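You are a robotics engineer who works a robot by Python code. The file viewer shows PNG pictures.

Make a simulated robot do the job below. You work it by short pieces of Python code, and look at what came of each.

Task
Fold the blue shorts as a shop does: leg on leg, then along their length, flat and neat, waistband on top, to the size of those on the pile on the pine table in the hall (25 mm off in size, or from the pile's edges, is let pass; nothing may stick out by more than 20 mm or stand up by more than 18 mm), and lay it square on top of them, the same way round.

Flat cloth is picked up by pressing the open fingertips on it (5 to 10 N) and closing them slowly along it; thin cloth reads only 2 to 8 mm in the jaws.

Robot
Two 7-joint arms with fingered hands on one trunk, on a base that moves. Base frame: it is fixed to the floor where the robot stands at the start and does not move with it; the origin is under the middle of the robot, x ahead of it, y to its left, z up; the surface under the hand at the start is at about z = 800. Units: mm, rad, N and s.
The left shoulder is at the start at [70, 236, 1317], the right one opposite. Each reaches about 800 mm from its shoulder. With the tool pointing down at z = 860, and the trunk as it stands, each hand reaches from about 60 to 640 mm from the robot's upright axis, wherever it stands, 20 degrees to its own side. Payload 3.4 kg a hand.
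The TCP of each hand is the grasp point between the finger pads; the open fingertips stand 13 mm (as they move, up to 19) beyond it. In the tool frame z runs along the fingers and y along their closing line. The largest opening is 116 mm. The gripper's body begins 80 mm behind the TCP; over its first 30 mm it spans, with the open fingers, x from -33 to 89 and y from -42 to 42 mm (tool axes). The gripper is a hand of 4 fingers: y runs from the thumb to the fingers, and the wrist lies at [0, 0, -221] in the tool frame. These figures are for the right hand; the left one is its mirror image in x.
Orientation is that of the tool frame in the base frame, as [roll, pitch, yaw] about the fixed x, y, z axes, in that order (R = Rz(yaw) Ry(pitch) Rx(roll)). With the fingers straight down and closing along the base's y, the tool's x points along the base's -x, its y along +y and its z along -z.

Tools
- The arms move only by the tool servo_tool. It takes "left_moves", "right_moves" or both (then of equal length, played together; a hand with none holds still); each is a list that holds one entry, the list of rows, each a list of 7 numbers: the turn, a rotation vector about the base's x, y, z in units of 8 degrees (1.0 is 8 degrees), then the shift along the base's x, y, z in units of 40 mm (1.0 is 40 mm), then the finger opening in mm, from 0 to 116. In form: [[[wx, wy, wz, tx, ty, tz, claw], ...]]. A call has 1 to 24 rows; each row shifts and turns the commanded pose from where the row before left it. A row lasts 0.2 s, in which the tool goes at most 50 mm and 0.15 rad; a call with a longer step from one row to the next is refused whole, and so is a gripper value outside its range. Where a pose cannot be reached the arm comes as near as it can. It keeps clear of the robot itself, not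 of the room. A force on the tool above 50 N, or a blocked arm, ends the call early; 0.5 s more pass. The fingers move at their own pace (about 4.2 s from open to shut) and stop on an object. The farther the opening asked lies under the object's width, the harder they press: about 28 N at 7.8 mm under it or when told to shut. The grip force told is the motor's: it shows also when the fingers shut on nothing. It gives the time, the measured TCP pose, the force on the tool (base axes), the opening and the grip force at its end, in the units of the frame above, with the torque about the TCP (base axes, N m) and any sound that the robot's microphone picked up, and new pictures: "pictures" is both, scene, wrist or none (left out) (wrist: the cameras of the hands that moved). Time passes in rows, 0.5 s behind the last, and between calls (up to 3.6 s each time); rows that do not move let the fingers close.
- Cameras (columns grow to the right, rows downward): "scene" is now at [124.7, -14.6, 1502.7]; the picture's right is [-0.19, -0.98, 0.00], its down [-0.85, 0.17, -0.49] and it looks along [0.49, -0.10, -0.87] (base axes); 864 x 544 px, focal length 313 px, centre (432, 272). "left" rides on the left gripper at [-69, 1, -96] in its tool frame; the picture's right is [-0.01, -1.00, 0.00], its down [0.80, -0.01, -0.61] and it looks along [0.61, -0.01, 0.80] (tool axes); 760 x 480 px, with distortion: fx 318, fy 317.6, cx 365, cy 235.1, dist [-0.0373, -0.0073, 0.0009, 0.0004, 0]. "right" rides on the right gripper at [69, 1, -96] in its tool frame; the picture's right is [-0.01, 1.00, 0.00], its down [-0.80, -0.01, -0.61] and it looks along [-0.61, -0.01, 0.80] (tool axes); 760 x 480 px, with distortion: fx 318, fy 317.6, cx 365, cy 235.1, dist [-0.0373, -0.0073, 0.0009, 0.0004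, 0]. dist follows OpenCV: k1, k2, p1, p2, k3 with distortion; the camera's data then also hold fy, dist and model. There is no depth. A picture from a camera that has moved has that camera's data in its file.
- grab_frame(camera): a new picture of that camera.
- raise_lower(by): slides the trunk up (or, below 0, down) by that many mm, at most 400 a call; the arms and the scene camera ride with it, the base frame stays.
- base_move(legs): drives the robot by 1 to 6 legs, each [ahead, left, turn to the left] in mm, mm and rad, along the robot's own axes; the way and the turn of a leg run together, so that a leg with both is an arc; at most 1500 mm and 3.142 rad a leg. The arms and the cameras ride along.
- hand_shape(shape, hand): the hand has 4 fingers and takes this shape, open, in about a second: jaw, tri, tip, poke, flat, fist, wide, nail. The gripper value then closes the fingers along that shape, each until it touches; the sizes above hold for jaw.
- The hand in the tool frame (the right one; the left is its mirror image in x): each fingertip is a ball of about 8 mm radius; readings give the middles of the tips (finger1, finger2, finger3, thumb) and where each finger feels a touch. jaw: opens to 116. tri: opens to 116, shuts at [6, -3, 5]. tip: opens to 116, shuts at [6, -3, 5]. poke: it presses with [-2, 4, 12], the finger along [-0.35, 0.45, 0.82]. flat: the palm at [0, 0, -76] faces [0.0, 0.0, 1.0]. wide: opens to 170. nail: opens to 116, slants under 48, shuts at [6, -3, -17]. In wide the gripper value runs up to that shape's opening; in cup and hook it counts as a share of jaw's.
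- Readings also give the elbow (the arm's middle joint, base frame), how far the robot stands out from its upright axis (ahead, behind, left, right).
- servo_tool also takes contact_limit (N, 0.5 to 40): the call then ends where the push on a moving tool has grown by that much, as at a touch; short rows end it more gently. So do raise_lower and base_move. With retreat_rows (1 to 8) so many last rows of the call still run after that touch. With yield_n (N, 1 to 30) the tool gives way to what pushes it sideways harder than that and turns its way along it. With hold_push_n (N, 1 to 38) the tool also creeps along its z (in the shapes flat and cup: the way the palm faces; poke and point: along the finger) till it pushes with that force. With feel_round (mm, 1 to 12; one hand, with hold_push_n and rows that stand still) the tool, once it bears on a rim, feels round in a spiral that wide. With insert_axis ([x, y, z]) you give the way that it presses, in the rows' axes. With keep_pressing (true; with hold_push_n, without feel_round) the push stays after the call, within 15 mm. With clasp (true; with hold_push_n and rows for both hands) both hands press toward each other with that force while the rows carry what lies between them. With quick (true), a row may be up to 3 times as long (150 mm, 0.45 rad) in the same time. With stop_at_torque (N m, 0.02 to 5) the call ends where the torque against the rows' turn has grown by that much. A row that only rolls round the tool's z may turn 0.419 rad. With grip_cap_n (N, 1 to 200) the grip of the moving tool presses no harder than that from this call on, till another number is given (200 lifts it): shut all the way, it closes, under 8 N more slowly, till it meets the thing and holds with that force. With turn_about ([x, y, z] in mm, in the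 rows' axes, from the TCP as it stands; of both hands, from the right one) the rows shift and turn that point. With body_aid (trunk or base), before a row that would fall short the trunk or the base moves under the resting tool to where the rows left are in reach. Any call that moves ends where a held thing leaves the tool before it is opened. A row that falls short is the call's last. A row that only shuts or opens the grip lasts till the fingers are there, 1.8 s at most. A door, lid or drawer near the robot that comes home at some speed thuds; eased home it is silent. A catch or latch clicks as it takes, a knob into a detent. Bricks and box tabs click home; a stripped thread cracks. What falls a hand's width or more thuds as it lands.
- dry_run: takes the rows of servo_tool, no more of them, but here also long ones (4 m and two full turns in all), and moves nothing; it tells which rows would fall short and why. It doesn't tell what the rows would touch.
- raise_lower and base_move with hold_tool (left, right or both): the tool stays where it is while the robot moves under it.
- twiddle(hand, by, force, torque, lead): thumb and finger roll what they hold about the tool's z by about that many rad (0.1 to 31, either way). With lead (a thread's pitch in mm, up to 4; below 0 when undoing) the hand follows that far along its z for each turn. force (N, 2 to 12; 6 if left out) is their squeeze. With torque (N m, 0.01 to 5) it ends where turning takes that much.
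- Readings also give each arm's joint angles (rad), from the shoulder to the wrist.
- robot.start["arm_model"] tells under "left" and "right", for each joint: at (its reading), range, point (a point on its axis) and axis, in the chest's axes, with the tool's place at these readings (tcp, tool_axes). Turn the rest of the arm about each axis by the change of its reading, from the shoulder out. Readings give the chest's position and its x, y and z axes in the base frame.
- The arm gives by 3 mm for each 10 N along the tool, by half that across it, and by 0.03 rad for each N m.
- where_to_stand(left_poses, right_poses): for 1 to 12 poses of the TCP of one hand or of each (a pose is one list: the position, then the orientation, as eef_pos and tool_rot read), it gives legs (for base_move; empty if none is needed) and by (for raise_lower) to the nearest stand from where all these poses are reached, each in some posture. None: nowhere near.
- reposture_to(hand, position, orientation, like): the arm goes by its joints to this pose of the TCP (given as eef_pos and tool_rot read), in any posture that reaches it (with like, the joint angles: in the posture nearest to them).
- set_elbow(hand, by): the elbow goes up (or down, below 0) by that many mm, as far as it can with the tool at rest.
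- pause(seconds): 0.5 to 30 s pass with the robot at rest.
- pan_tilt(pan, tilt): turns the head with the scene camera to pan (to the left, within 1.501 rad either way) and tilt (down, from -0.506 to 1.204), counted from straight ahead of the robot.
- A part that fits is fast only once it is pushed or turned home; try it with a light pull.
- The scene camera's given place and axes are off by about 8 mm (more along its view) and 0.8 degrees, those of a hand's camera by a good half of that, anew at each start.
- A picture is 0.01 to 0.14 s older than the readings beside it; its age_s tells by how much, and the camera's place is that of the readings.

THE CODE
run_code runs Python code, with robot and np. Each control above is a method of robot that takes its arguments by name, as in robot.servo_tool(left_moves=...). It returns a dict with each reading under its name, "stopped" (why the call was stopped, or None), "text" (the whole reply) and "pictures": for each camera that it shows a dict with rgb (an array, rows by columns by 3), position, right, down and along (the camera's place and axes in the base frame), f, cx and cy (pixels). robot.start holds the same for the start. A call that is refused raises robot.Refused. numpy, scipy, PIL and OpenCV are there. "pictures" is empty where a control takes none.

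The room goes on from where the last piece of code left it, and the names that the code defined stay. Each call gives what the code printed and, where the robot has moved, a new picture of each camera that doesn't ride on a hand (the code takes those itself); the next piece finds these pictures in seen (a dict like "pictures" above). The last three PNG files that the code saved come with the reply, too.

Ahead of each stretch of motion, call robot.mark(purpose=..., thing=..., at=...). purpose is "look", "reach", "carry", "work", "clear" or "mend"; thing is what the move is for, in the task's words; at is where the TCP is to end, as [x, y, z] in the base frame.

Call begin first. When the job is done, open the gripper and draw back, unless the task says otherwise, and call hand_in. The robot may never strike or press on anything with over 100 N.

Request:
begin()

```text
The code runs in /workdir/runs/start0.
time: 0.0
left_eef_pos: [528.0, 212.3, 1001.4]
left_tool_rot: [-3.142, -0.002, -3.142]
left_contact_force: [0.0, 0.0, 0.0]
left_moment: [0.0, 0.0, 0.0]
left_gripper_width: 115.8
left_grip_force: 0.0
left_shape: jaw
left_fingertips: [[-19.4, 66.6, 4.7], [18.8, 65.1, 5.3], [19.0, -66.5, 4.4], [-19.1, -65.9, 4.9]]
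left_joint angles: [0.632, 0.234, -0.318, 1.484, 0.414, -2.016, 1.888]
left_elbow: [250.0, 291.0, 1117.0]
right_eef_pos: [445.4, -221.2, 1068.9]
right_tool_rot: [3.141, 0.0, 3.14]
right_contact_force: [0.0, 0.0, 0.0]
right_moment: [0.0, 0.0, 0.0]
right_gripper_width: 115.8
right_grip_force: 0.1
right_shape: jaw
right_fingertips: [[19.0, 66.2, 5.7], [-18.4, 66.4, 5.2], [-18.7, -66.3, 5.0], [18.4, -66.3, 5.7]]
right_joint angles: [1.185, 0.965, -1.201, 1.946, -1.758, 1.691, 2.501]
right_elbow: [239.0, -446.0, 1260.0]
trunk travel left (down, up): [-824.0, 116.0]
robot x, y, heading: [-1.0, 0.1, 0.003]
stands out: [620.0, 260.0, 360.0, 520.0]
chest position: [3.8, -0.6, 1317.3]
chest axes: [[1.0, 0.0, -0.0029], [0.0, 1.0, 0.0005], [0.0029, -0.0005, 1.0]]
head pan, tilt: [-0.195, 1.051]
at 0 s; pictures: scene
```

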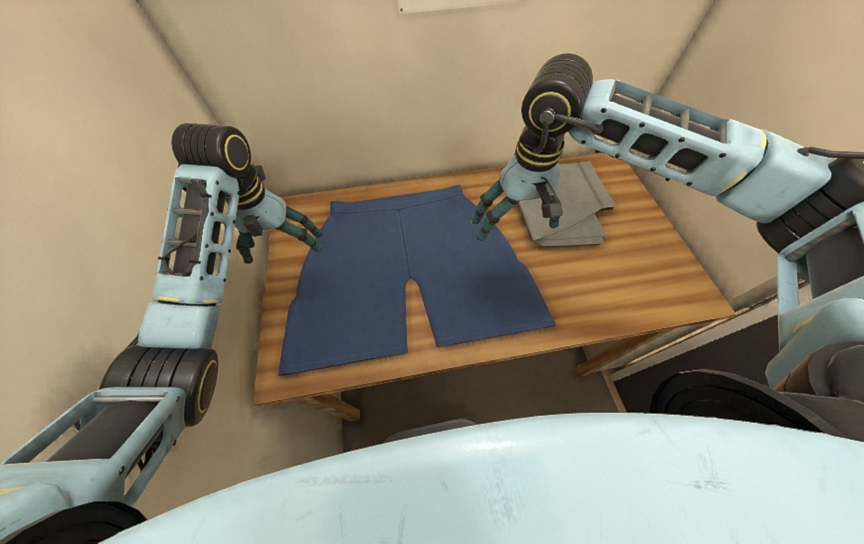

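```python
import numpy as np, cv2
from PIL import Image
s=robot.start
print(s.keys())
for k,v in s.items():
    if k not in('pictures','text'): print(k,v)
p=s['pictures']['scene']
print({k:v for k,v in p.items() if k!='rgb'})
im=Image.fromarray(p['rgb']); im.crop((220,120,780,440)).resize((1680,960),Image.LANCZOS).save('a.png')
l=robot.grab_frame(camera='left'); r=robot.grab_frame(camera='right')
print(l.keys())
Image.fromarray(l['pictures']['left']['rgb']).save('l.png');Image.fromarray(r['pictures']['right']['rgb']).save('r.png')
print({k:v for k,v in l['pictures']['left'].items() if k!='rgb'})
```

```text
dict_keys(['stopped', 'text', 'time', 'left_eef_pos', 'left_tool_rot', 'left_contact_force', 'left_moment', 'left_gripper_width', 'left_grip_force', 'left_shape', 'left_fingertips', 'left_joint angles', 'left_elbow', 'right_eef_pos', 'right_tool_rot', 'right_contact_force', 'right_moment', 'right_gripper_width', 'right_grip_force', 'right_shape', 'right_fingertips', 'right_joint angles', 'right_elbow', 'trunk travel left (down, up)', 'robot x, y, heading', 'stands out', 'chest position', 'chest axes', 'head pan, tilt', 'pictures', 'arm_model'])
stopped None
time 0.0
left_eef_pos [528.0, 212.3, 1001.4]
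left_tool_rot [-3.142, -0.002, -3.142]
left_contact_force [0.0, 0.0, 0.0]
left_moment [0.0, 0.0, 0.0]
left_gripper_width 115.8
left_grip_force 0.0
left_shape jaw
left_fingertips [[-19.4, 66.6, 4.7], [18.8, 65.1, 5.3], [19.0, -66.5, 4.4], [-19.1, -65.9, 4.9]]
left_joint angles [0.632, 0.234, -0.318, 1.484, 0.414, -2.016, 1.888]
left_elbow [250.0, 291.0, 1117.0]
right_eef_pos [445.4, -221.2, 1068.9]
right_tool_rot [3.141, 0.0, 3.14]
right_contact_force [0.0, 0.0, 0.0]
right_moment [0.0, 0.0, 0.0]
right_gripper_width 115.8
right_grip_force 0.1
right_shape jaw
right_fingertips [[19.0, 66.2, 5.7], [-18.4, 66.4, 5.2], [-18.7, -66.3, 5.0], [18.4, -66.3, 5.7]]
right_joint angles [1.185, 0.965, -1.201, 1.946, -1.758, 1.691, 2.501]
right_elbow [239.0, -446.0, 1260.0]
trunk travel left (down, up) [-824.0, 116.0]
robot x, y, heading [-1.0, 0.1, 0.003]
stands out [620.0, 260.0, 360.0, 520.0]
chest position [3.8, -0.6, 1317.3]
chest axes [[1.0, 0.0, -0.0029], [0.0, 1.0, 0.0005], [0.0029, -0.0005, 1.0]]
head pan, tilt [-0.195, 1.051]
arm_model {'left': {'at': [0.63181, 0.2344, -0.31782, 1.48266, 0.41277, -2.01516, 1.88897], 'range': [[-1.15192, 2.96706], [-0.40143, 2.56563], [-2.56563, 2.56563], [0.03491, 2.51327], [-2.86234, 2.86234], [-2.00713, 2.00713], [-3.00197, 3.00197]], 'point': [[66.2, 169.8, 0.2], [66.2, 236.7, 0.2], [113.5, 255.7, -64.1], [247.1, 291.4, -199.6], [344.6, 271.4, -181.1], [521.2, 213.2, -91.5], [521.5, 213.2, -146.5]], 'axis': [[0.0, -1.0, 0.0005], [0.8053, 0.0003, 0.5929], [-0.5767, -0.232, 0.7833], [-0.1208, -0.9241, -0.3626], [-0.8556, 0.2821, -0.434], [-0.3126, -0.9499, -0.0013], [-0.0047, 0.0002, 1.0]], 'slides': [False, False, False, False, False, False, False], 'tcp': [522.2, 213.1, -312.9], 'tool_axes': [[-1.0, -0.0003, -0.0047], [-0.0003, 1.0, -0.0002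], [0.0047, -0.0002, -1.0]]}, 'right': {'at': [1.18543, 0.96447, -1.20148, 1.94552, -1.75772, 1.69175, 2.50123], 'range': [[-1.15192, 2.96706], [-0.40143, 2.56563], [-2.56563, 2.56563], [0.03491, 2.51327], [-2.86234, 2.86234], [-2.00713, 2.00713], [-3.00197, 3.00197]], 'point': [[66.2, -168.6, 0.4], [66.2, -235.5, 0.4], [109.6, -302.9, -17.0], [235.0, -445.0, -56.3], [315.7, -384.1, -49.5], [438.2, -220.0, -24.2], [438.4, -220.0, -79.2]], 'axis': [[0.0, -1.0, 0.0005], [-0.3733, -0.0004, -0.9277], [0.5287, -0.8218, -0.2124], [0.073, -0.2053, 0.976], [0.5935, 0.7954, 0.1229], [-0.8011, 0.5985, -0.0046], [0.005, -0.0009, -1.0]], 'slides': [False, False, False, False, False, False, False], 'tcp': [439.3, -220.2, -245.6], 'tool_axes': [[-1.0, 0.0013, -0.005], [0.0013, 1.0, -0.0009], [0.005, -0.0009, -1.0]]}}
{'position': array([ 124.7,  -14.6, 1502.7]), 'right': array([-1.941e-01, -9.810e-01,  1.000e-04]), 'down': array([-0.8526,  0.1686, -0.4946]), 'along': array([ 0.4852, -0.0961, -0.8691]), 'f': 313.3, 'cx': 432.0, 'cy': 272.0, 'age_s': 0.016}
dict_keys(['stopped', 'text', 'taken', 'pictures'])
{'position': array([ 597. ,  212.3, 1097.6]), 'right': array([ 9.2e-03, -1.0e+00, -4.0e-04]), 'down': array([-0.7942, -0.0075,  0.6075]), 'along': array([-0.6075, -0.0053, -0.7942]), 'f': 318.0, 'cx': 365.0, 'cy': 235.1, 'fy': 317.6, 'dist': array([-0.0373, -0.0073,  0.0009,  0.0004,  0.    ]), 'model': 'radial', 'age_s': 0.049}
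at 0 s; pictures: a.png, l.png, r.png
```

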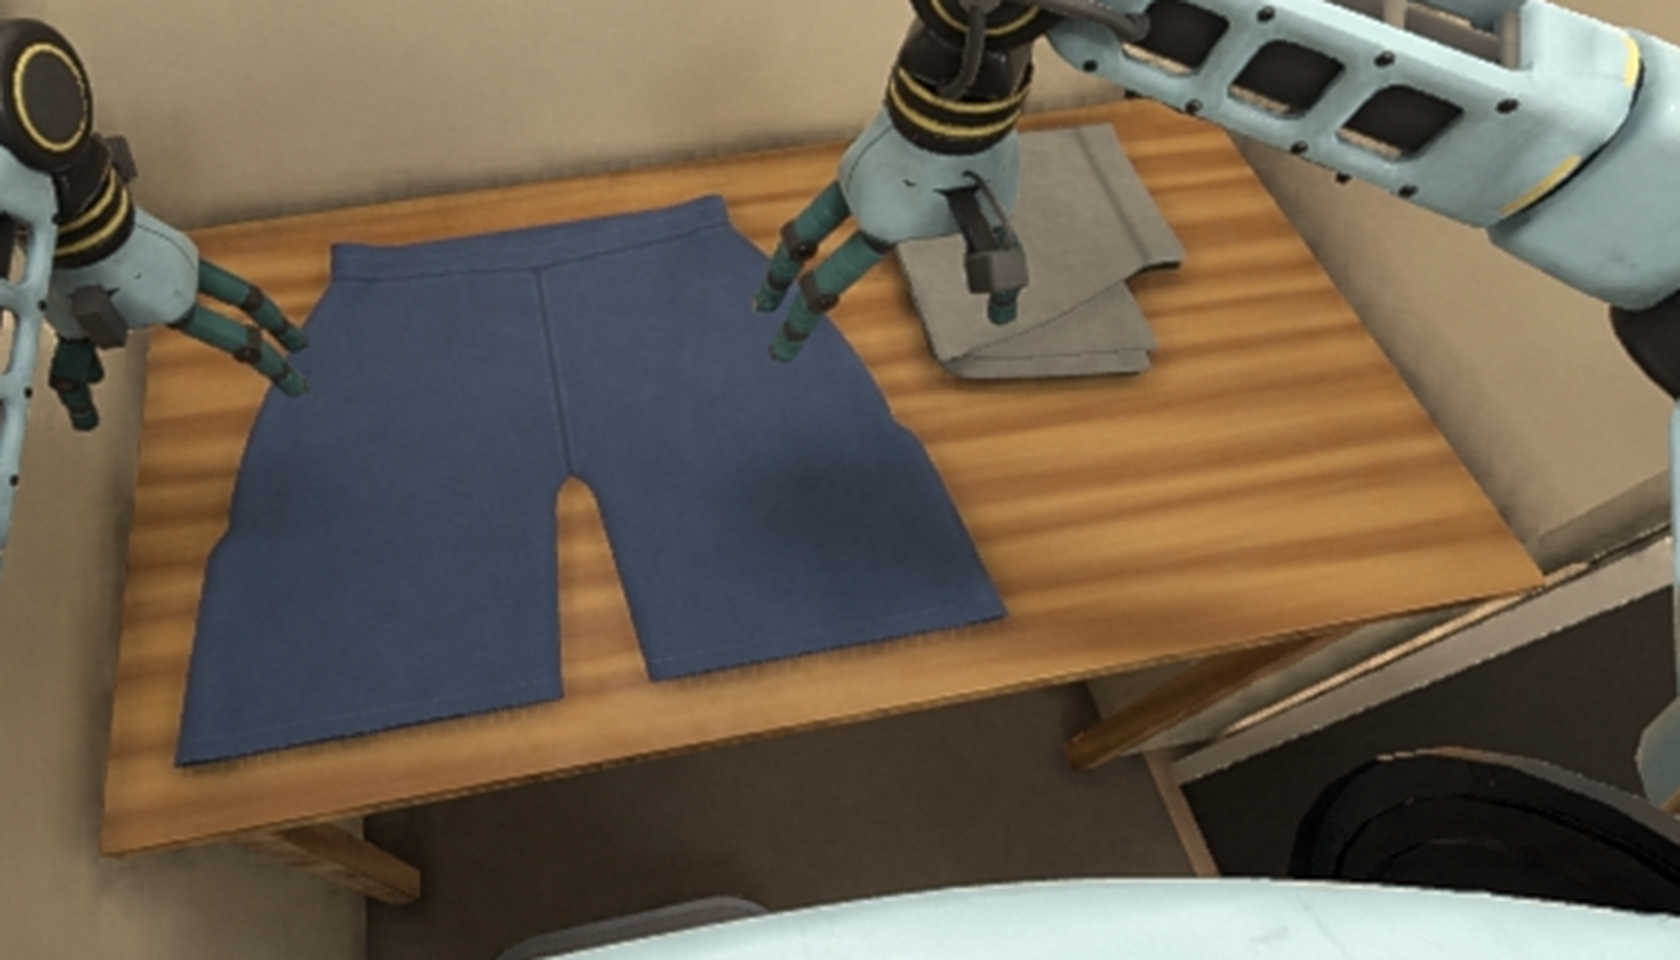

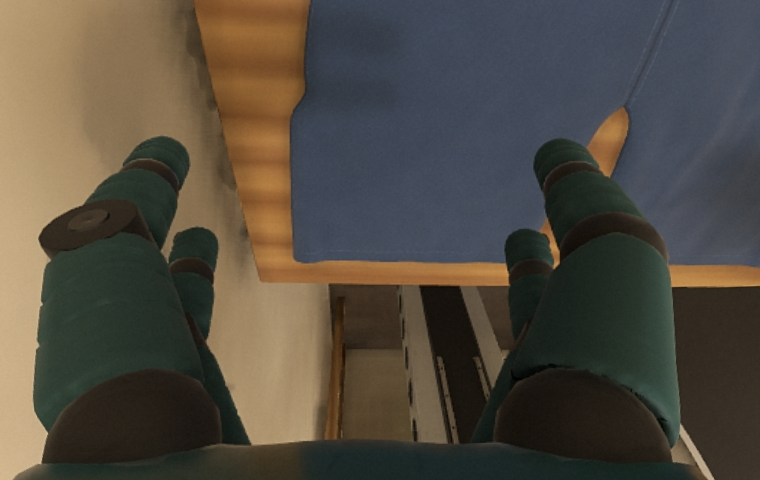

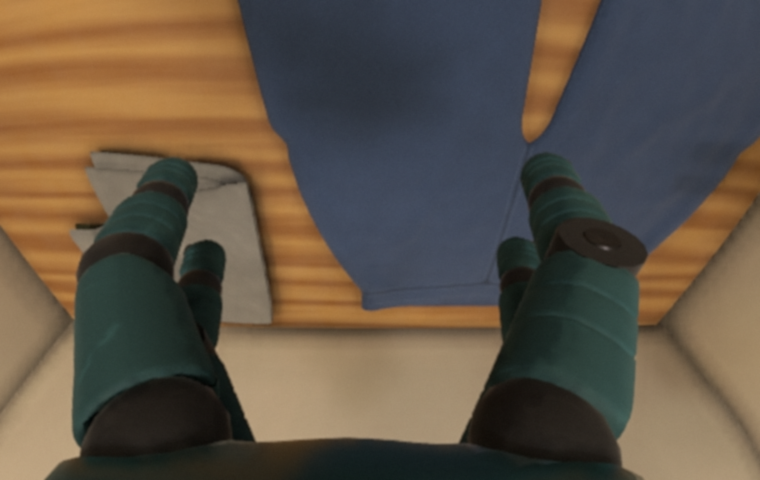

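```python
robot.mark(purpose="look",thing="the pine table in the hall",at=[445,-221,1069])
r1=robot.pan_tilt(pan=-1.45,tilt=0.45)
Image.fromarray(r1['pictures']['scene']['rgb']).save('a.png')
r2=robot.pan_tilt(pan=1.45,tilt=0.45)
```

```text
at 5 s; pictures: scene, a.png
```

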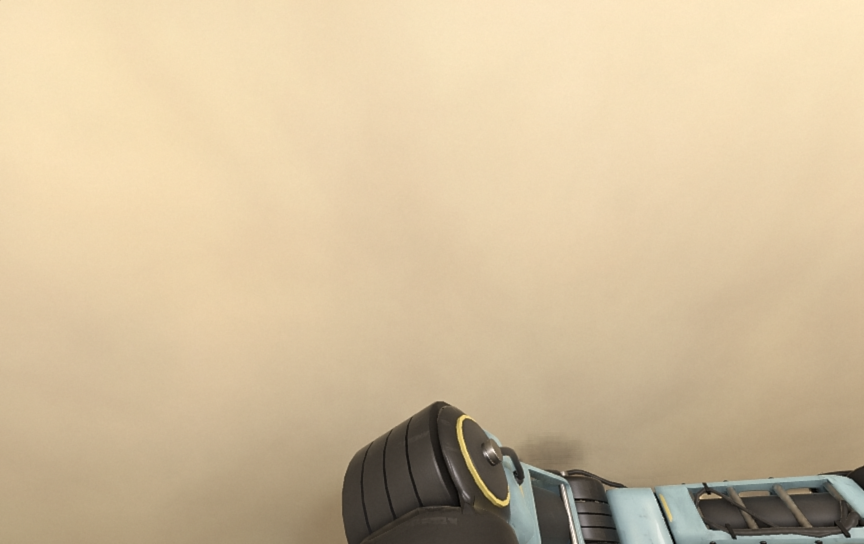

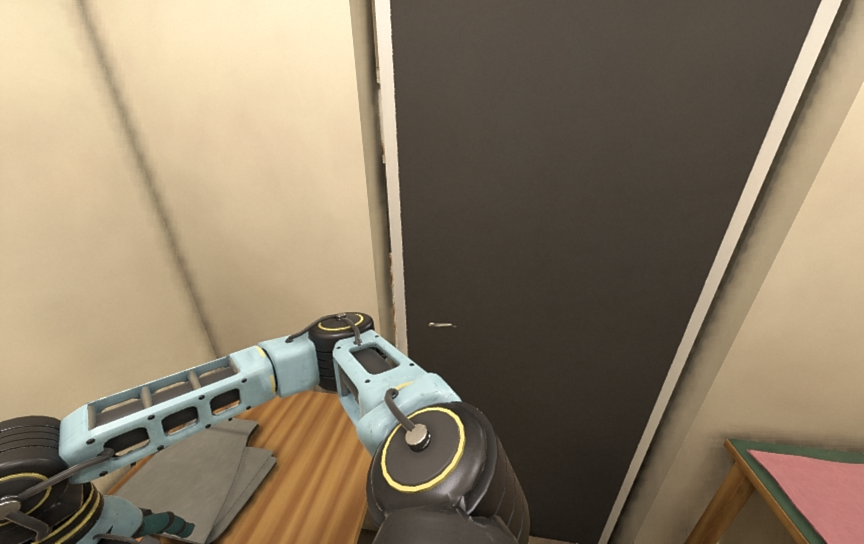

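```python
robot.mark(purpose="look",thing="the blue shorts and the pile",at=[445,-221,1069])
r3=robot.pan_tilt(pan=-0.1,tilt=1.0)
S0=robot.start['pictures']['scene']; S1=r3['pictures']['scene']; L0=l['pictures']['left']; R0=r['pictures']['right']
def ray(c,u,v):
    if 'dist' in c:
        K=np.array([[c['f'],0,c['cx']],[0,c['fy'],c['cy']],[0,0,1]])
        x,y=cv2.undistortPoints(np.array([[[u,v]]],float),K,np.array(c['dist'])).ravel()
    else: x,y=(u-c['cx'])/c['f'],(v-c['cy'])/c['f']
    d=np.array(c['along'])+x*np.array(c['right'])+y*np.array(c['down'])
    return np.array(c['position']),d/np.linalg.norm(d)
def onz(c,u,v,z):
    o,d=ray(c,u,v); return o+d*(z-o[2])/d[2]
def proj(c,P):
    P=np.asarray(P,float); q=P-np.array(c['position'])
    Z=q@np.array(c['along']); x=q@np.array(c['right'])/Z; y=q@np.array(c['down'])/Z
    if 'dist' in c:
        k1,k2,p1,p2,k3=c['dist']; r2=x*x+y*y; g=1+k1*r2+k2*r2*r2+k3*r2**3
        xd=x*g+2*p1*x*y+p2*(r2+2*x*x); yd=y*g+p1*(r2+2*y*y)+2*p2*x*y
        u=c['f']*xd+c['cx']; v=c['fy']*yd+c['cy']
        bad=(Z<=0)|(r2>2.6)
    else:
        u=c['f']*x+c['cx']; v=c['f']*y+c['cy']; bad=Z<=0
    return np.where(bad,-1e3,u),np.where(bad,-1e3,v)
def tri(*obs):
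    A=np.zeros((3,3));b=np.zeros(3);rs=[]
    for c,u,v in obs:
        o,d=ray(c,u,v);M=np.eye(3)-np.outer(d,d);A+=M;b+=M@o;rs.append((M,o))
    P=np.linalg.solve(A,b);return P.round(1),[round(float(np.linalg.norm(M@(P-o))),1) for M,o in rs]
def ortho(c,z,xr=(200,900),yr=(-950,500),s=1.0,grid=50,name=None,pts=None):
    # picture: up=+x, left=+y
    H=int((xr[1]-xr[0])*s);W=int((yr[1]-yr[0])*s)
    X=xr[1]-np.arange(H)/s;Y=yr[1]-np.arange(W)/s
    XX,YY=np.meshgrid(X,Y,indexing='ij')
    u,v=proj(c,np.stack([XX,YY,np.full_like(XX,z)],-1))
    im=cv2.remap(np.ascontiguousarray(c['rgb']),u.astype(np.float32),v.astype(np.float32),cv2.INTER_CUBIC)
    if grid:
        ov=im.copy()
        for x in range(int(np.ceil(xr[0]/grid))*grid,xr[1],grid):
            i=int(round((xr[1]-x)*s));cv2.line(ov,(0,i),(W,i),(255,255,255),1)
        for y in range(int(np.ceil(yr[0]/grid))*grid,yr[1],grid):
            j=int(round((yr[1]-y)*s));cv2.line(ov,(j,0),(j,H),(255,255,255),1)
        im=cv2.addWeighted(im,0.8,ov,0.2,0)
        for x in range(int(np.ceil(xr[0]/grid))*grid,xr[1],grid):
            i=int(round((xr[1]-x)*s));cv2.putText(im,str(x),(2,i-2),0,0.4,(255,255,0),1)
        for y in range(int(np.ceil(yr[0]/grid))*grid,yr[1],grid):
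            j=int(round((yr[1]-y)*s));cv2.putText(im,str(y),(j-12,12),0,0.4,(255,255,0),1)
    if pts is not None:
        for p in pts: cv2.circle(im,(int(round((yr[1]-p[1])*s)),int(round((xr[1]-p[0])*s))),3,(255,0,0),-1)
    if name: Image.fromarray(im).save(name)
    return im
print('crotch',tri((S0,411.5,278.5),(L0,625,106),(R0,529,143)))
print('hem L',tri((S0,278.5,375.5),(L0,294,263)))
print('table FL',tri((S0,254,405),(L0,260,282)))
print('waist R',tri((S0,460.5,185),(R0,364,309)))
print('notch R',tri((S0,526,264),(R0,273,131)))
print('notch L',tri((S0,296,296),(L0,304,95)))
print('pile',tri((S0,603,243.5),(R0,93,151)))
ortho(S0,800,name='a.png',s=1.2);ortho(S1,800,name='b.png',s=1.2)
```

```text
crotch (array([517.1, -31.9, 796.6]), [8.2, 4.7, 7.0])
hem L (array([327.8, 292.3, 800.7]), [7.1, 7.1])
table FL (array([280. , 347.1, 787.6]), [7.7, 7.7])
waist R (array([ 761.1, -225. ,  844.4]), [2.3, 2.3])
notch R (array([ 496.2, -332.9,  801.8]), [6.3, 6.3])
notch L (array([523.6, 263. , 783.9]), [5.9, 5.9])
pile (array([ 533.7, -593.8,  764.1]), [0.6, 0.6])
at 7 s; pictures: scene, a.png, b.png
```

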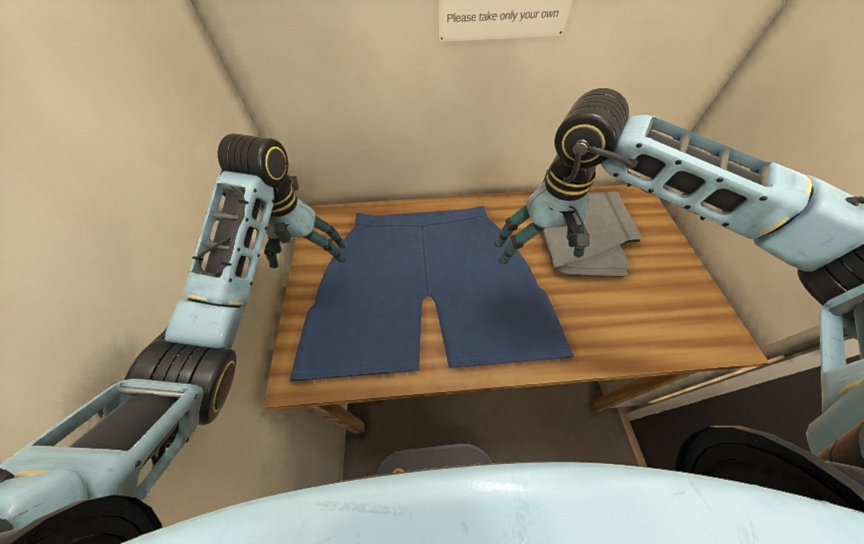

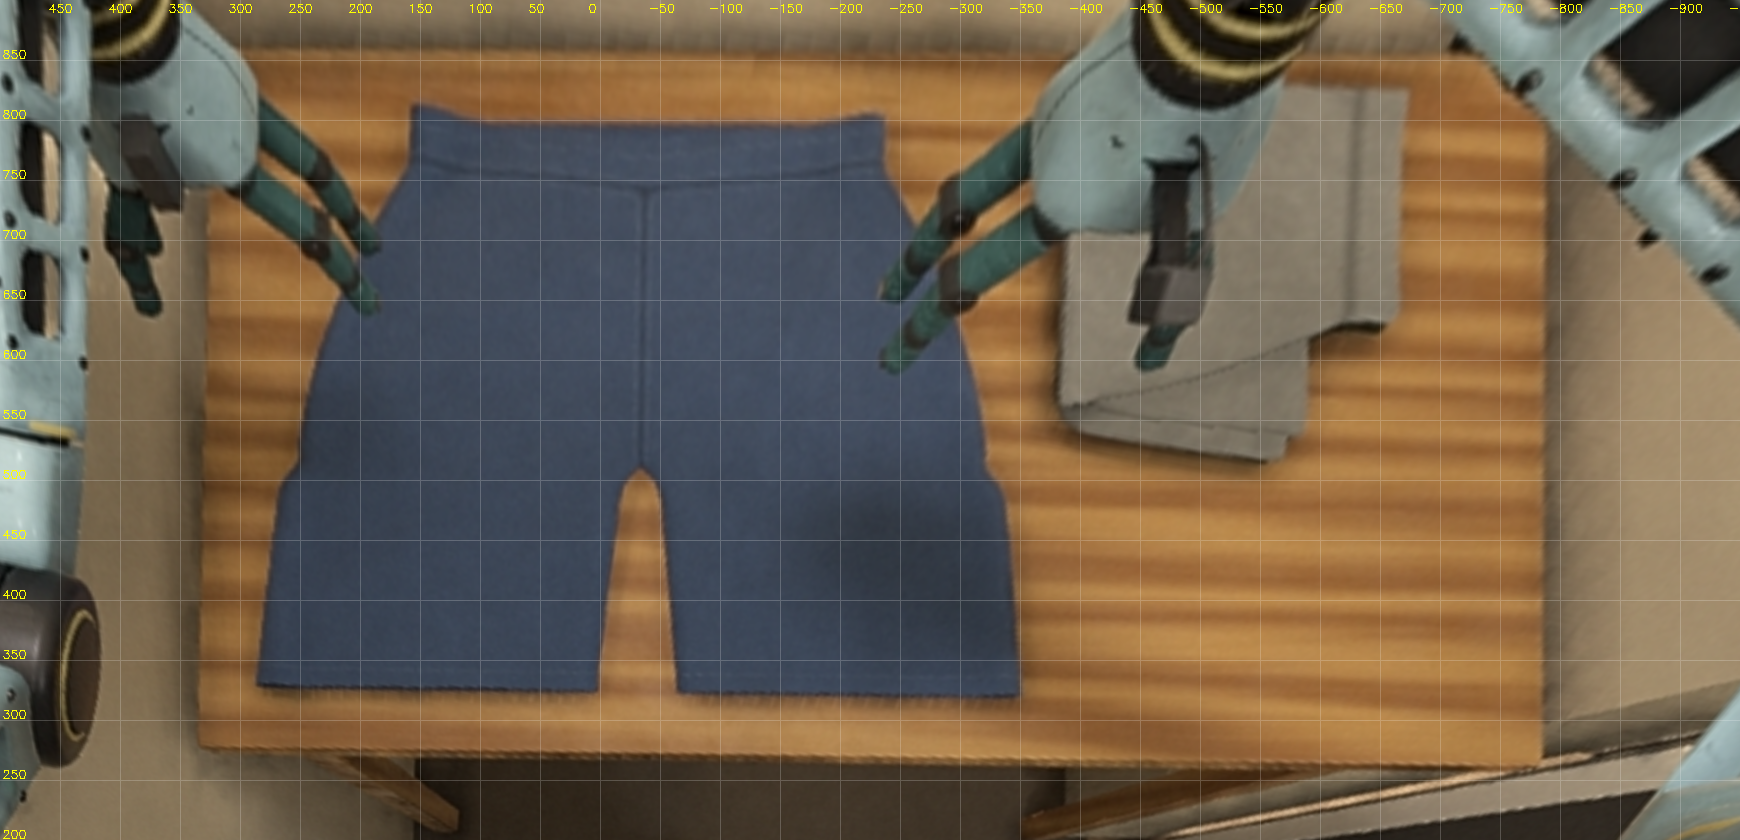

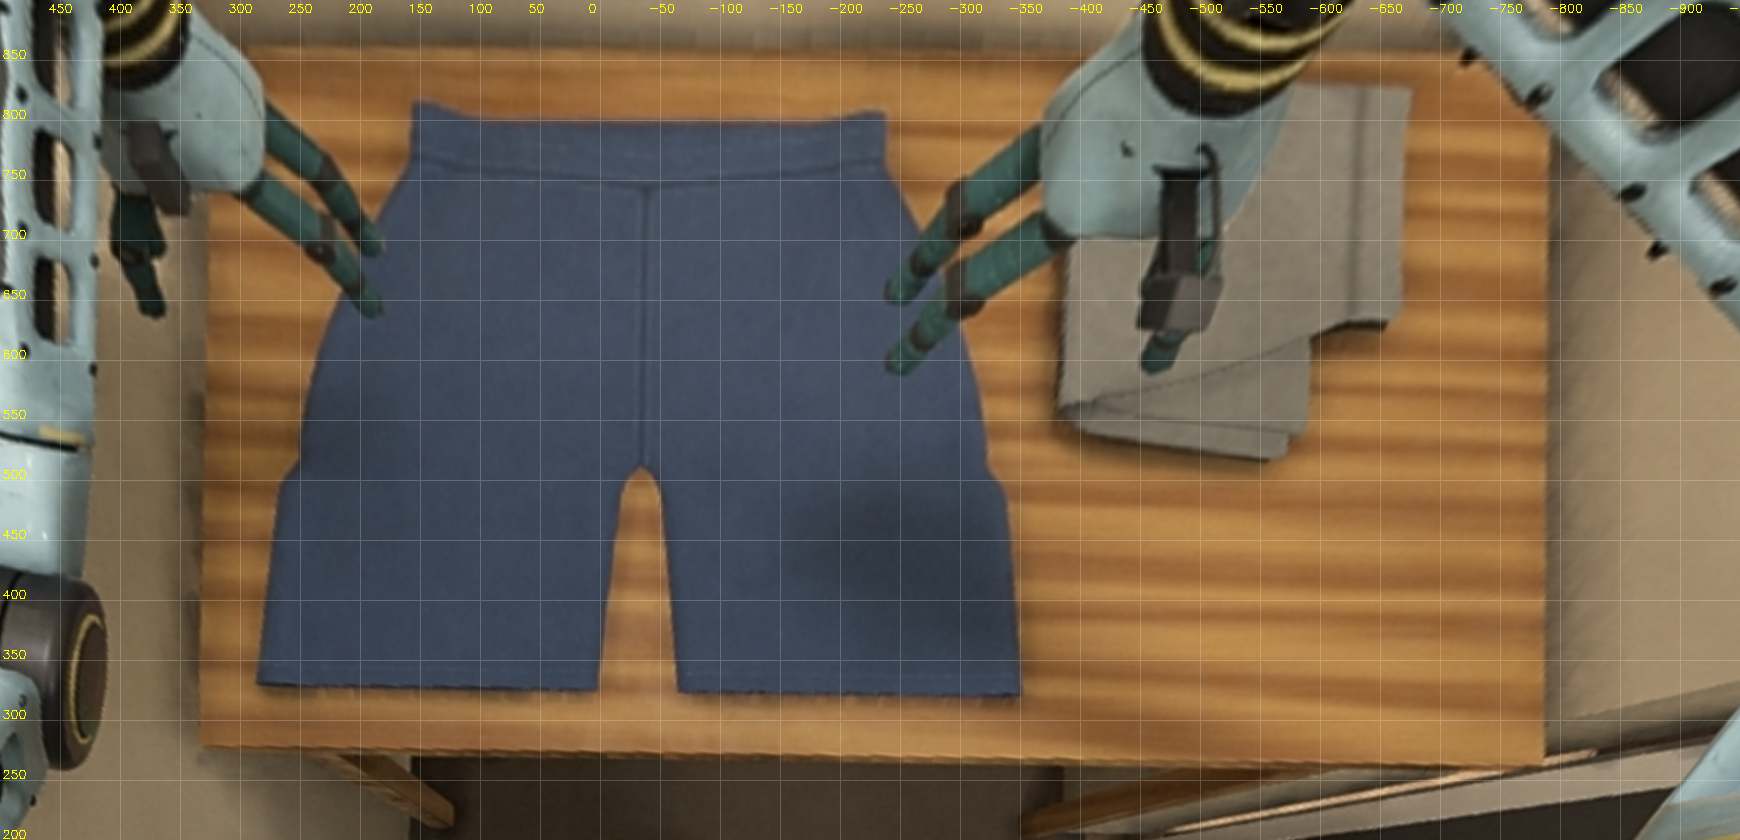

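```python
ortho(R0,800,name='a.png',s=1.2);ortho(L0,800,name='b.png',s=1.2)
Image.fromarray(S1['rgb']).crop((520,170,680,300)).resize((1280,1040),Image.BICUBIC).save('c.png')
```

```text
at 7 s; pictures: a.png, b.png, c.png
```

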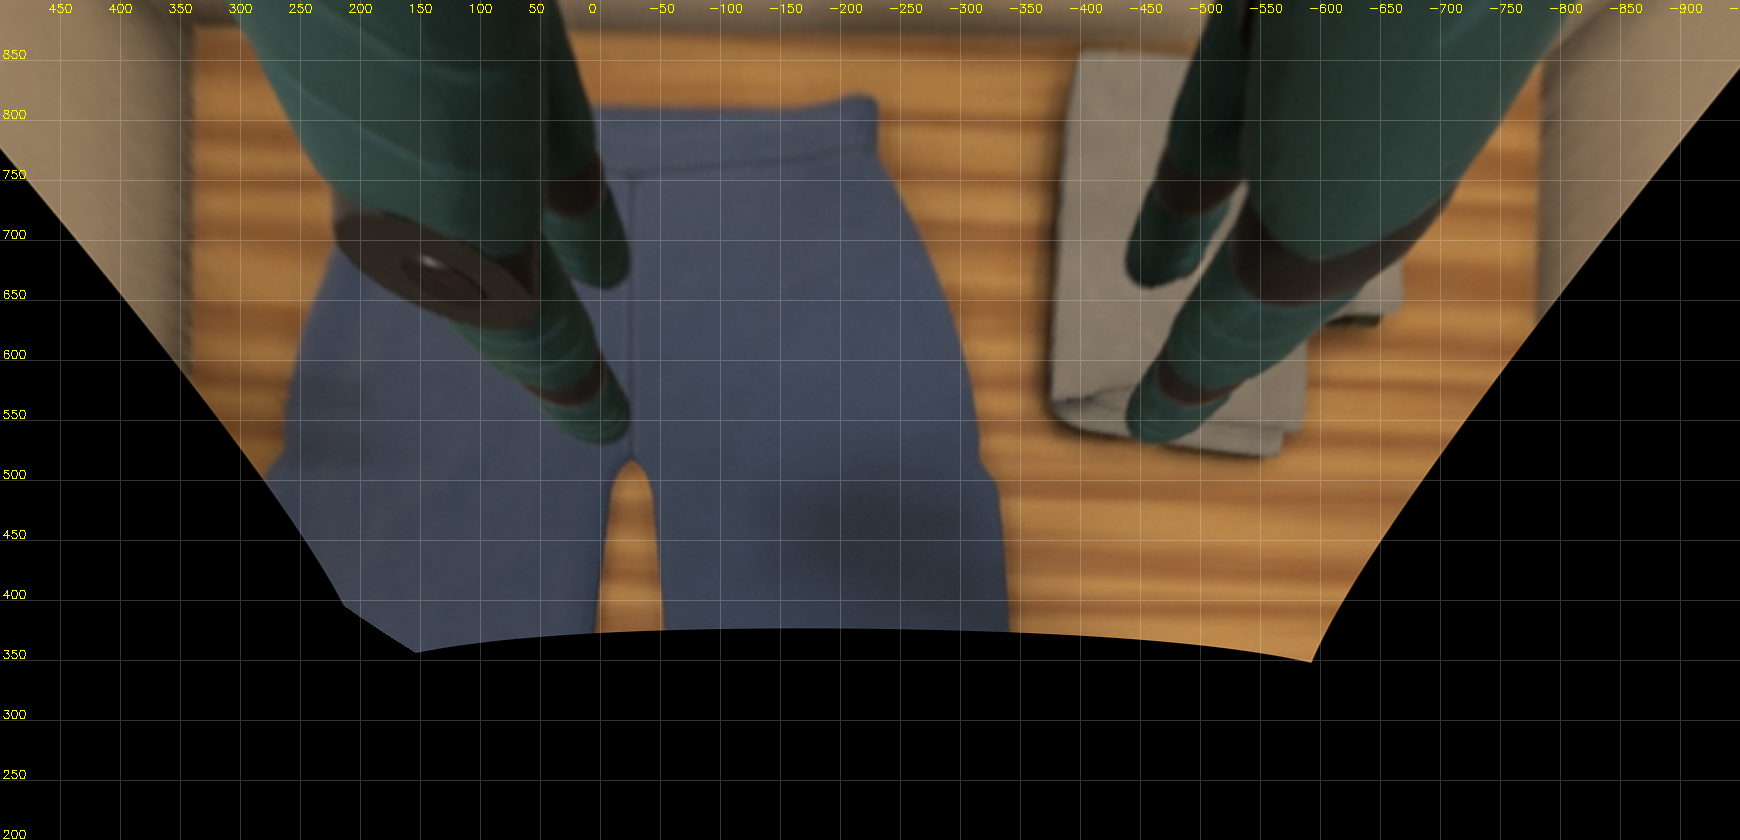

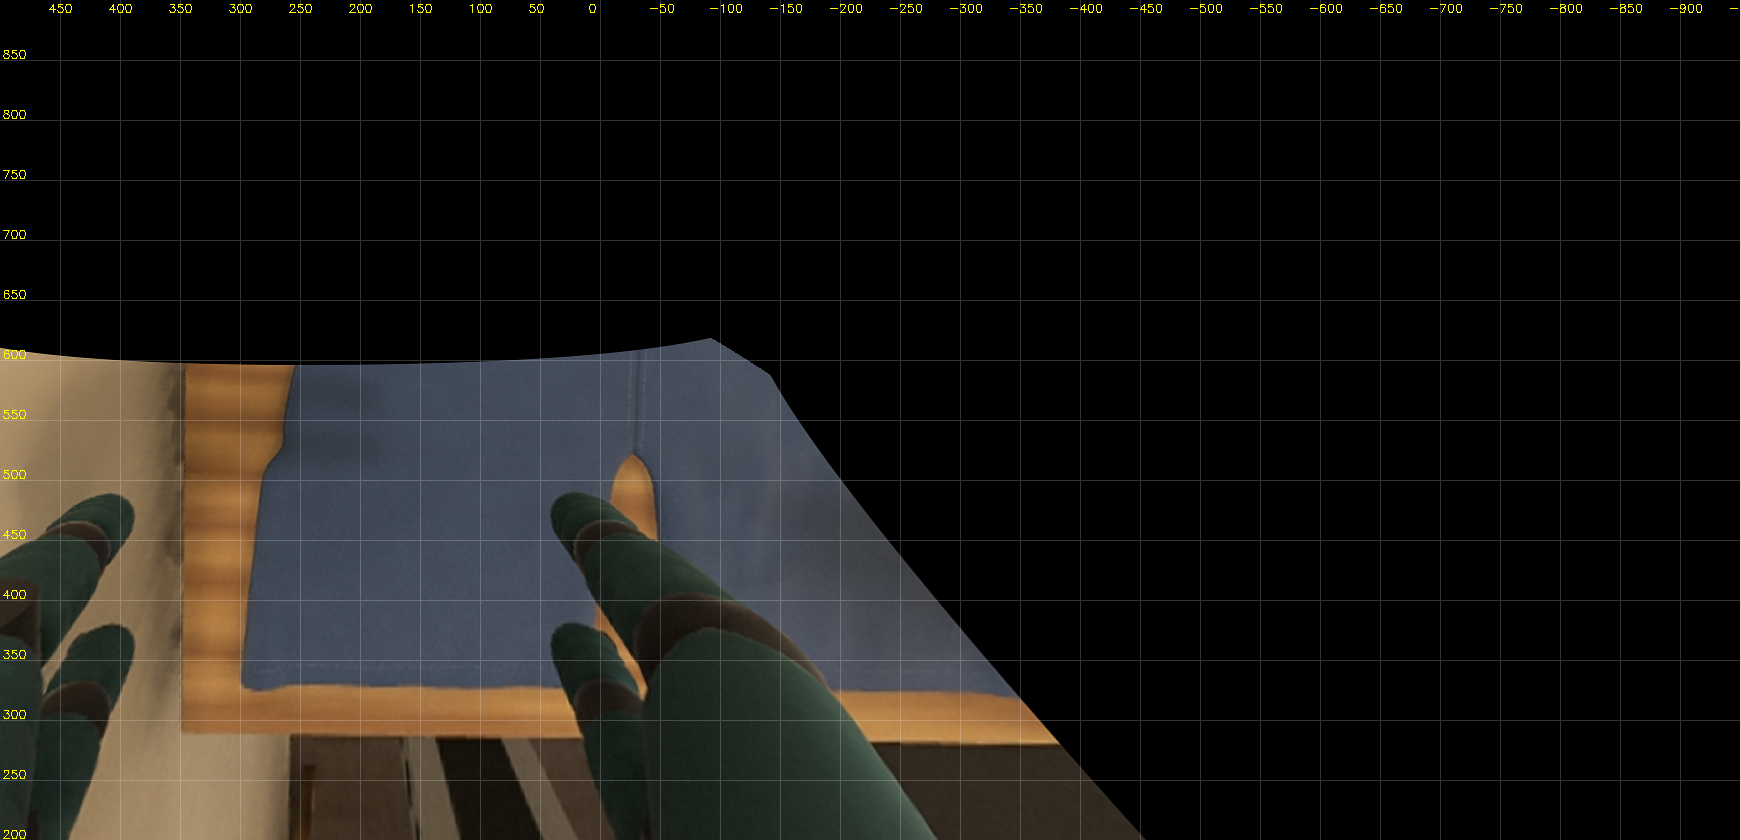

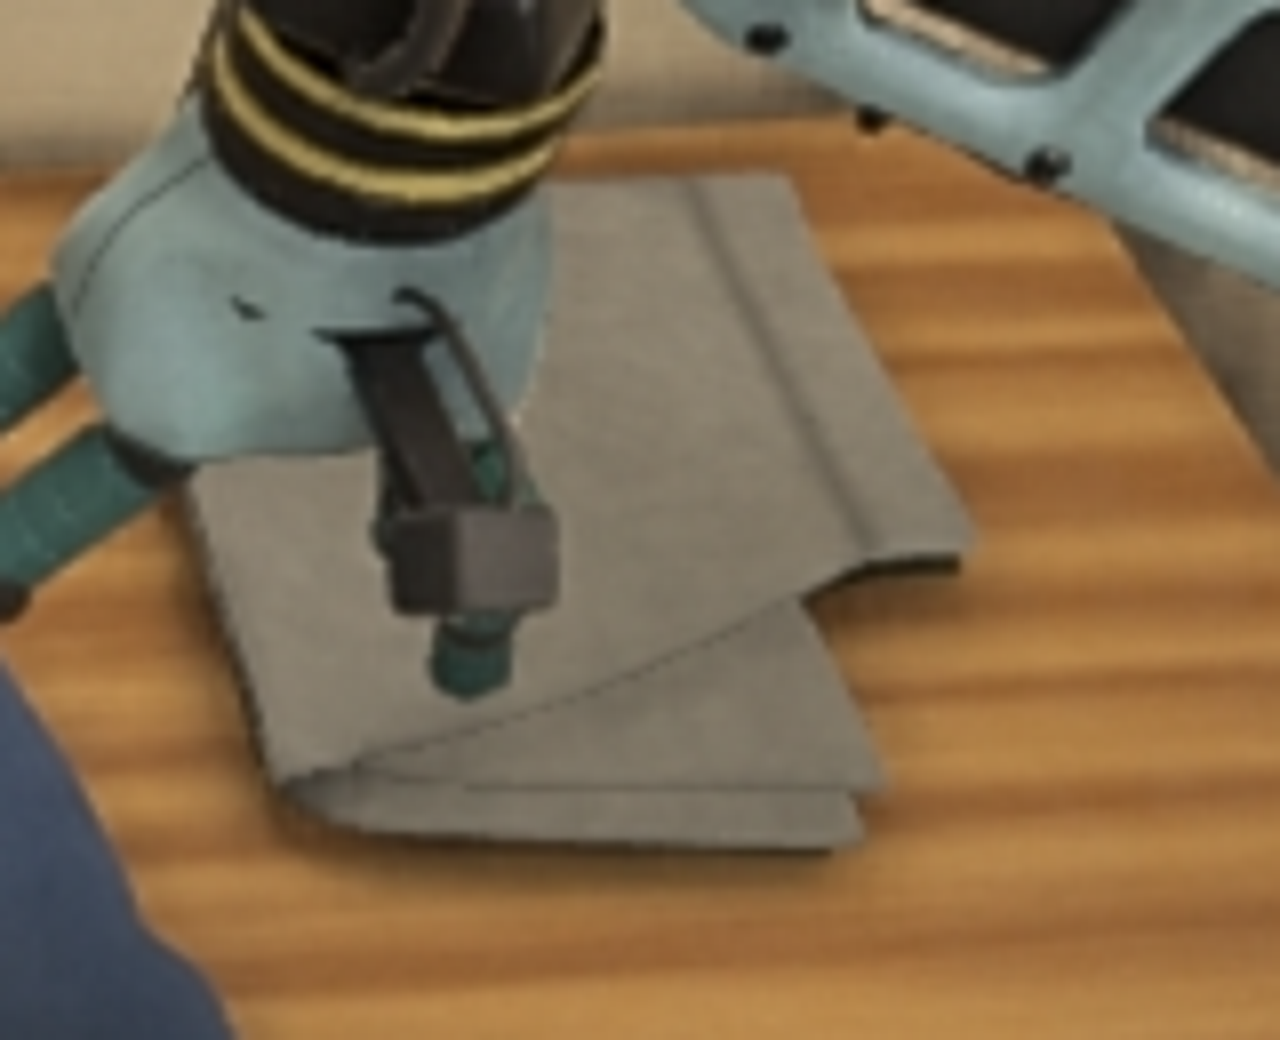

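```python
P1=r1['pictures']['scene']
print('left wall-floor (L0)',[onz(L0,u,v,0).round() for u,v in[(330,288),(329,350),(327,420)]])
print('L0 back things',[onz(L0,u,v,0).round() for u,v in[(345,348),(400,348),(340,297)]])
for u,v in[(399,290),(418,290),(421,290),(462,290),(478,290),(412,430),(443,430),(500,380)]:
    o,d=ray(L0,u,v);print(u,v,'bearing y at x=0,100,-100:',[round(o[1]+d[1]/d[0]*(x-o[0])) for x in(0,100,-100)],'z at x=0',round(o[2]+d[2]/d[0]*(0-o[0])))
print('S1 floor: left wall',[onz(S1,u,v,0).round() for u,v in[(347,440),(346,460)]],'legs',onz(S1,358,431,0).round(),onz(S1,594,408,0).round(),'right wall',[onz(S1,u,v,0).round() for u,v in[(600,385),(622,415),(645,460)]])
print('base front',[[onz(S1,u,v,z).round() for u,v in[(378,470),(400,453),(470,445),(492,462)]] for z in(150,300)])
print('P1 door',[onz(P1,u,v,0).round() for u,v in[(530,538),(600,543)]], 'green table',onz(P1,727,438,780).round())
Image.fromarray(S1['rgb']).crop((240,340,800,544)).resize((1680,612),Image.BICUBIC).save('a.png')
im=np.clip((L0['rgb']/255.)**0.6*255,0,255).astype(np.uint8)
Image.fromarray(im).crop((240,260,760,480)).resize((1560,660),Image.BICUBIC).save('b.png')
```

```text
left wall-floor (L0) [array([-577.,  377.,    0.]), array([-1121.,   415.,     0.]), array([-2115.,   493.,     0.])]
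L0 back things [array([-1098.,   317.,     0.]), array([-1095.,   -13.,     0.]), array([-643.,  329.,    0.])]
399 290 bearing y at x=0,100,-100: [121, 136, 106] z at x=0 545
418 290 bearing y at x=0,100,-100: [73, 96, 50] z at x=0 544
421 290 bearing y at x=0,100,-100: [65, 90, 41] z at x=0 544
462 290 bearing y at x=0,100,-100: [-39, 3, -81] z at x=0 544
478 290 bearing y at x=0,100,-100: [-80, -31, -129] z at x=0 543
412 430 bearing y at x=0,100,-100: [126, 140, 111] z at x=0 872
443 430 bearing y at x=0,100,-100: [72, 95, 48] z at x=0 872
500 380 bearing y at x=0,100,-100: [-58, -13, -103] z at x=0 782
S1 floor: left wall [array([281., 340.,   0.]), array([208., 341.,   0.])] legs [311. 295.   0.] [ 299. -752.    0.] right wall [array([ 392., -817.,    0.]), array([ 259., -864.,    0.]), array([  86., -886.,    0.])]
base front [[array([157., 188., 150.]), array([203., 106., 150.]), array([ 203., -160.,  150.]), array([ 140., -232.,  150.])], [array([154., 166., 300.]), array([195.,  93., 300.]), array([ 195., -143.,  300.]), array([ 139., -207.,  300.])]]
P1 door [array([-259., -835.,    0.]), array([-541., -852.,    0.])] green table [-666. -766.  780.]
at 7 s; pictures: a.png, b.png
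```

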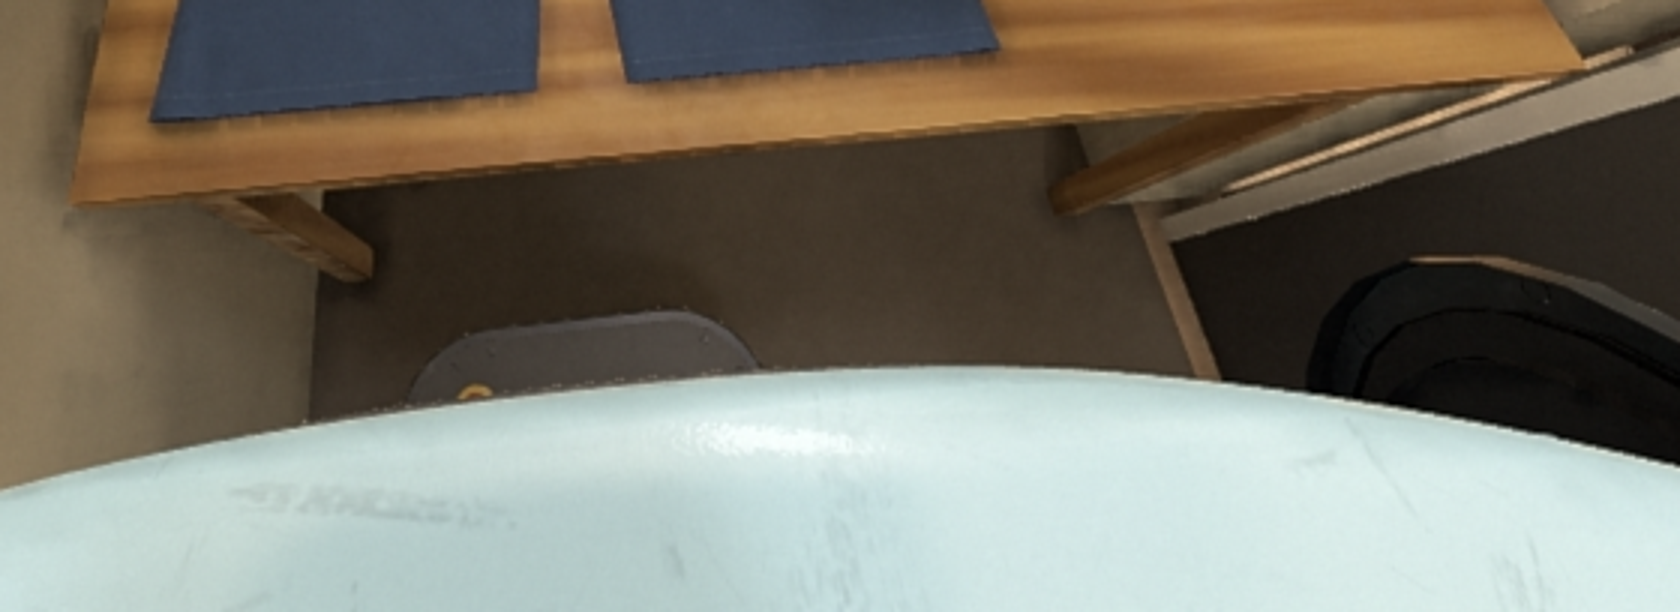

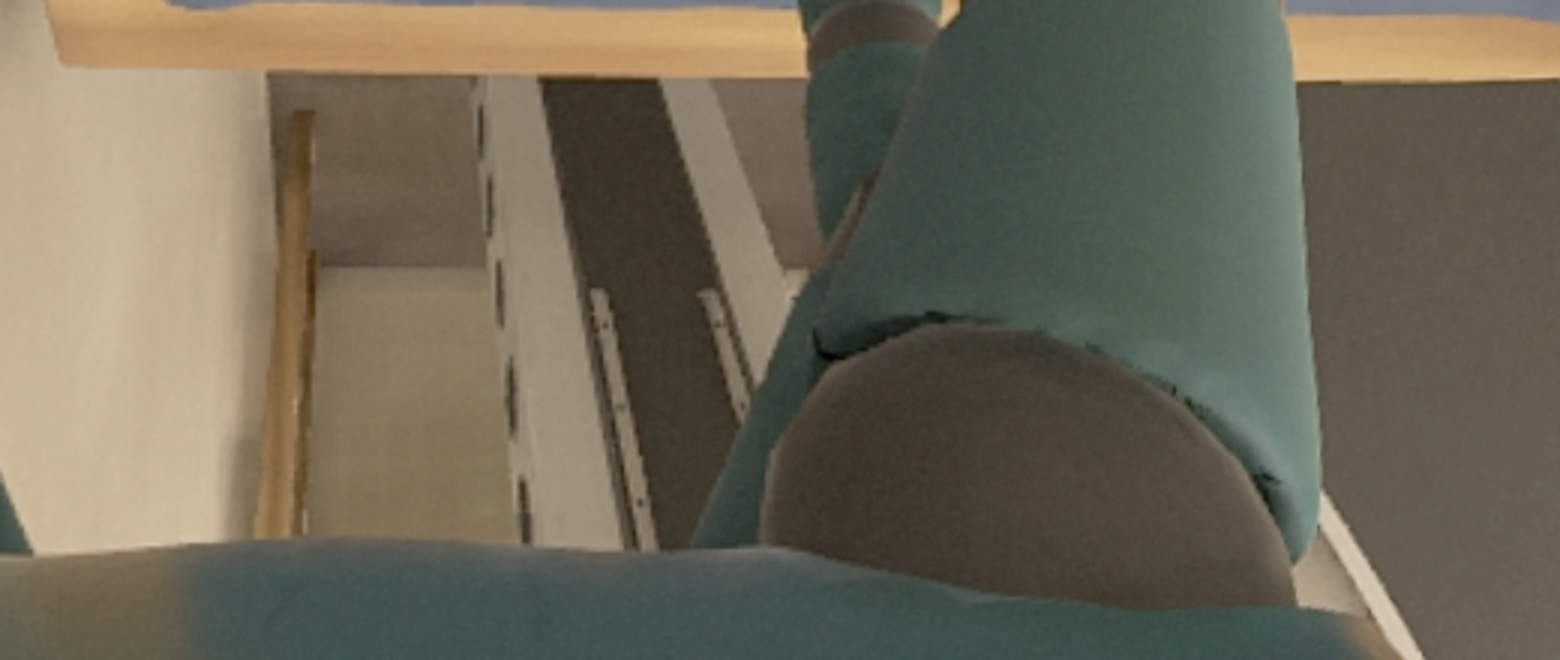

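```python
from scipy.spatial.transform import Rotation as Ro
from scipy.optimize import least_squares
def Rrpy(r): return Ro.from_euler('xyz',r).as_matrix()
def tips(st,h):
    R=Rrpy(st[h+'_tool_rot']);return np.array(st[h+'_eef_pos'])+np.array(st[h+'_fingertips'])@R.T
def show(c,P,name,box=None,k=3,rad=8):
    im=c['rgb']
    if box is None: box=(0,0,im.shape[1],im.shape[0])
    im=cv2.resize(np.ascontiguousarray(im[box[1]:box[3],box[0]:box[2]]),None,fx=k,fy=k,interpolation=cv2.INTER_CUBIC)
    for p in P:
        u,v=proj(c,p);Z=(np.array(p)-c['position'])@c['along']
        cv2.circle(im,(int((u-box[0]+.5)*k),int((v-box[1]+.5)*k)),max(2,int(rad*c['f']/Z*k)),(255,0,0),1)
    if name: Image.fromarray(im).save(name)
    return im
st=r3
show(L0,tips(st,'left'),'a.png',(100,110,660,300));show(R0,tips(st,'right'),'b.png',(100,110,660,300))
show(S1,np.vstack([tips(st,'left'),tips(st,'right')]),'c.png',(250,200,610,290),k=5)
AM=robot.start['arm_model']
def fk(h,q):
    m=AM[h];R=np.eye(3);t=np.zeros(3);pts=[]
    for i in range(7):
        a=np.array(m['axis'][i]);p=np.array(m['point'][i]);pts.append(R@p+t)
        Ri=Ro.from_rotvec(a/np.linalg.norm(a)*(q[i]-m['at'][i])).as_matrix()
        t=t+R@(p-Ri@p);R=R@Ri
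    return R@np.array(m['tcp'])+t,R@np.array(m['tool_axes']).T,pts
for q4 in(0.035,0.2,0.4,0.6,1.0):
    q=list(AM['right']['at']);q[3]=q4;_,_,pts=fk('right',q);print(q4,np.linalg.norm(pts[5]-pts[1]))
print(robot.dry_run(right_moves=[[[0,0,-50/8,2.5,-2.2,-6,40]]])['text'])
```

```text
0.035 577.8796766375249
0.2 579.8217714527924
0.4 576.9028461600894
0.6 568.2353988110985
1.0 534.0614338892588
every row is in reach
right fingertips at the last pose, as now bent (base frame): [[583.0, -252.0, 825.0], [607.0, -281.0, 825.0], [506.0, -366.0, 825.0], [481.0, -336.0, 825.0]]
at 7 s; pictures: scene, a.png, b.png, c.png
```

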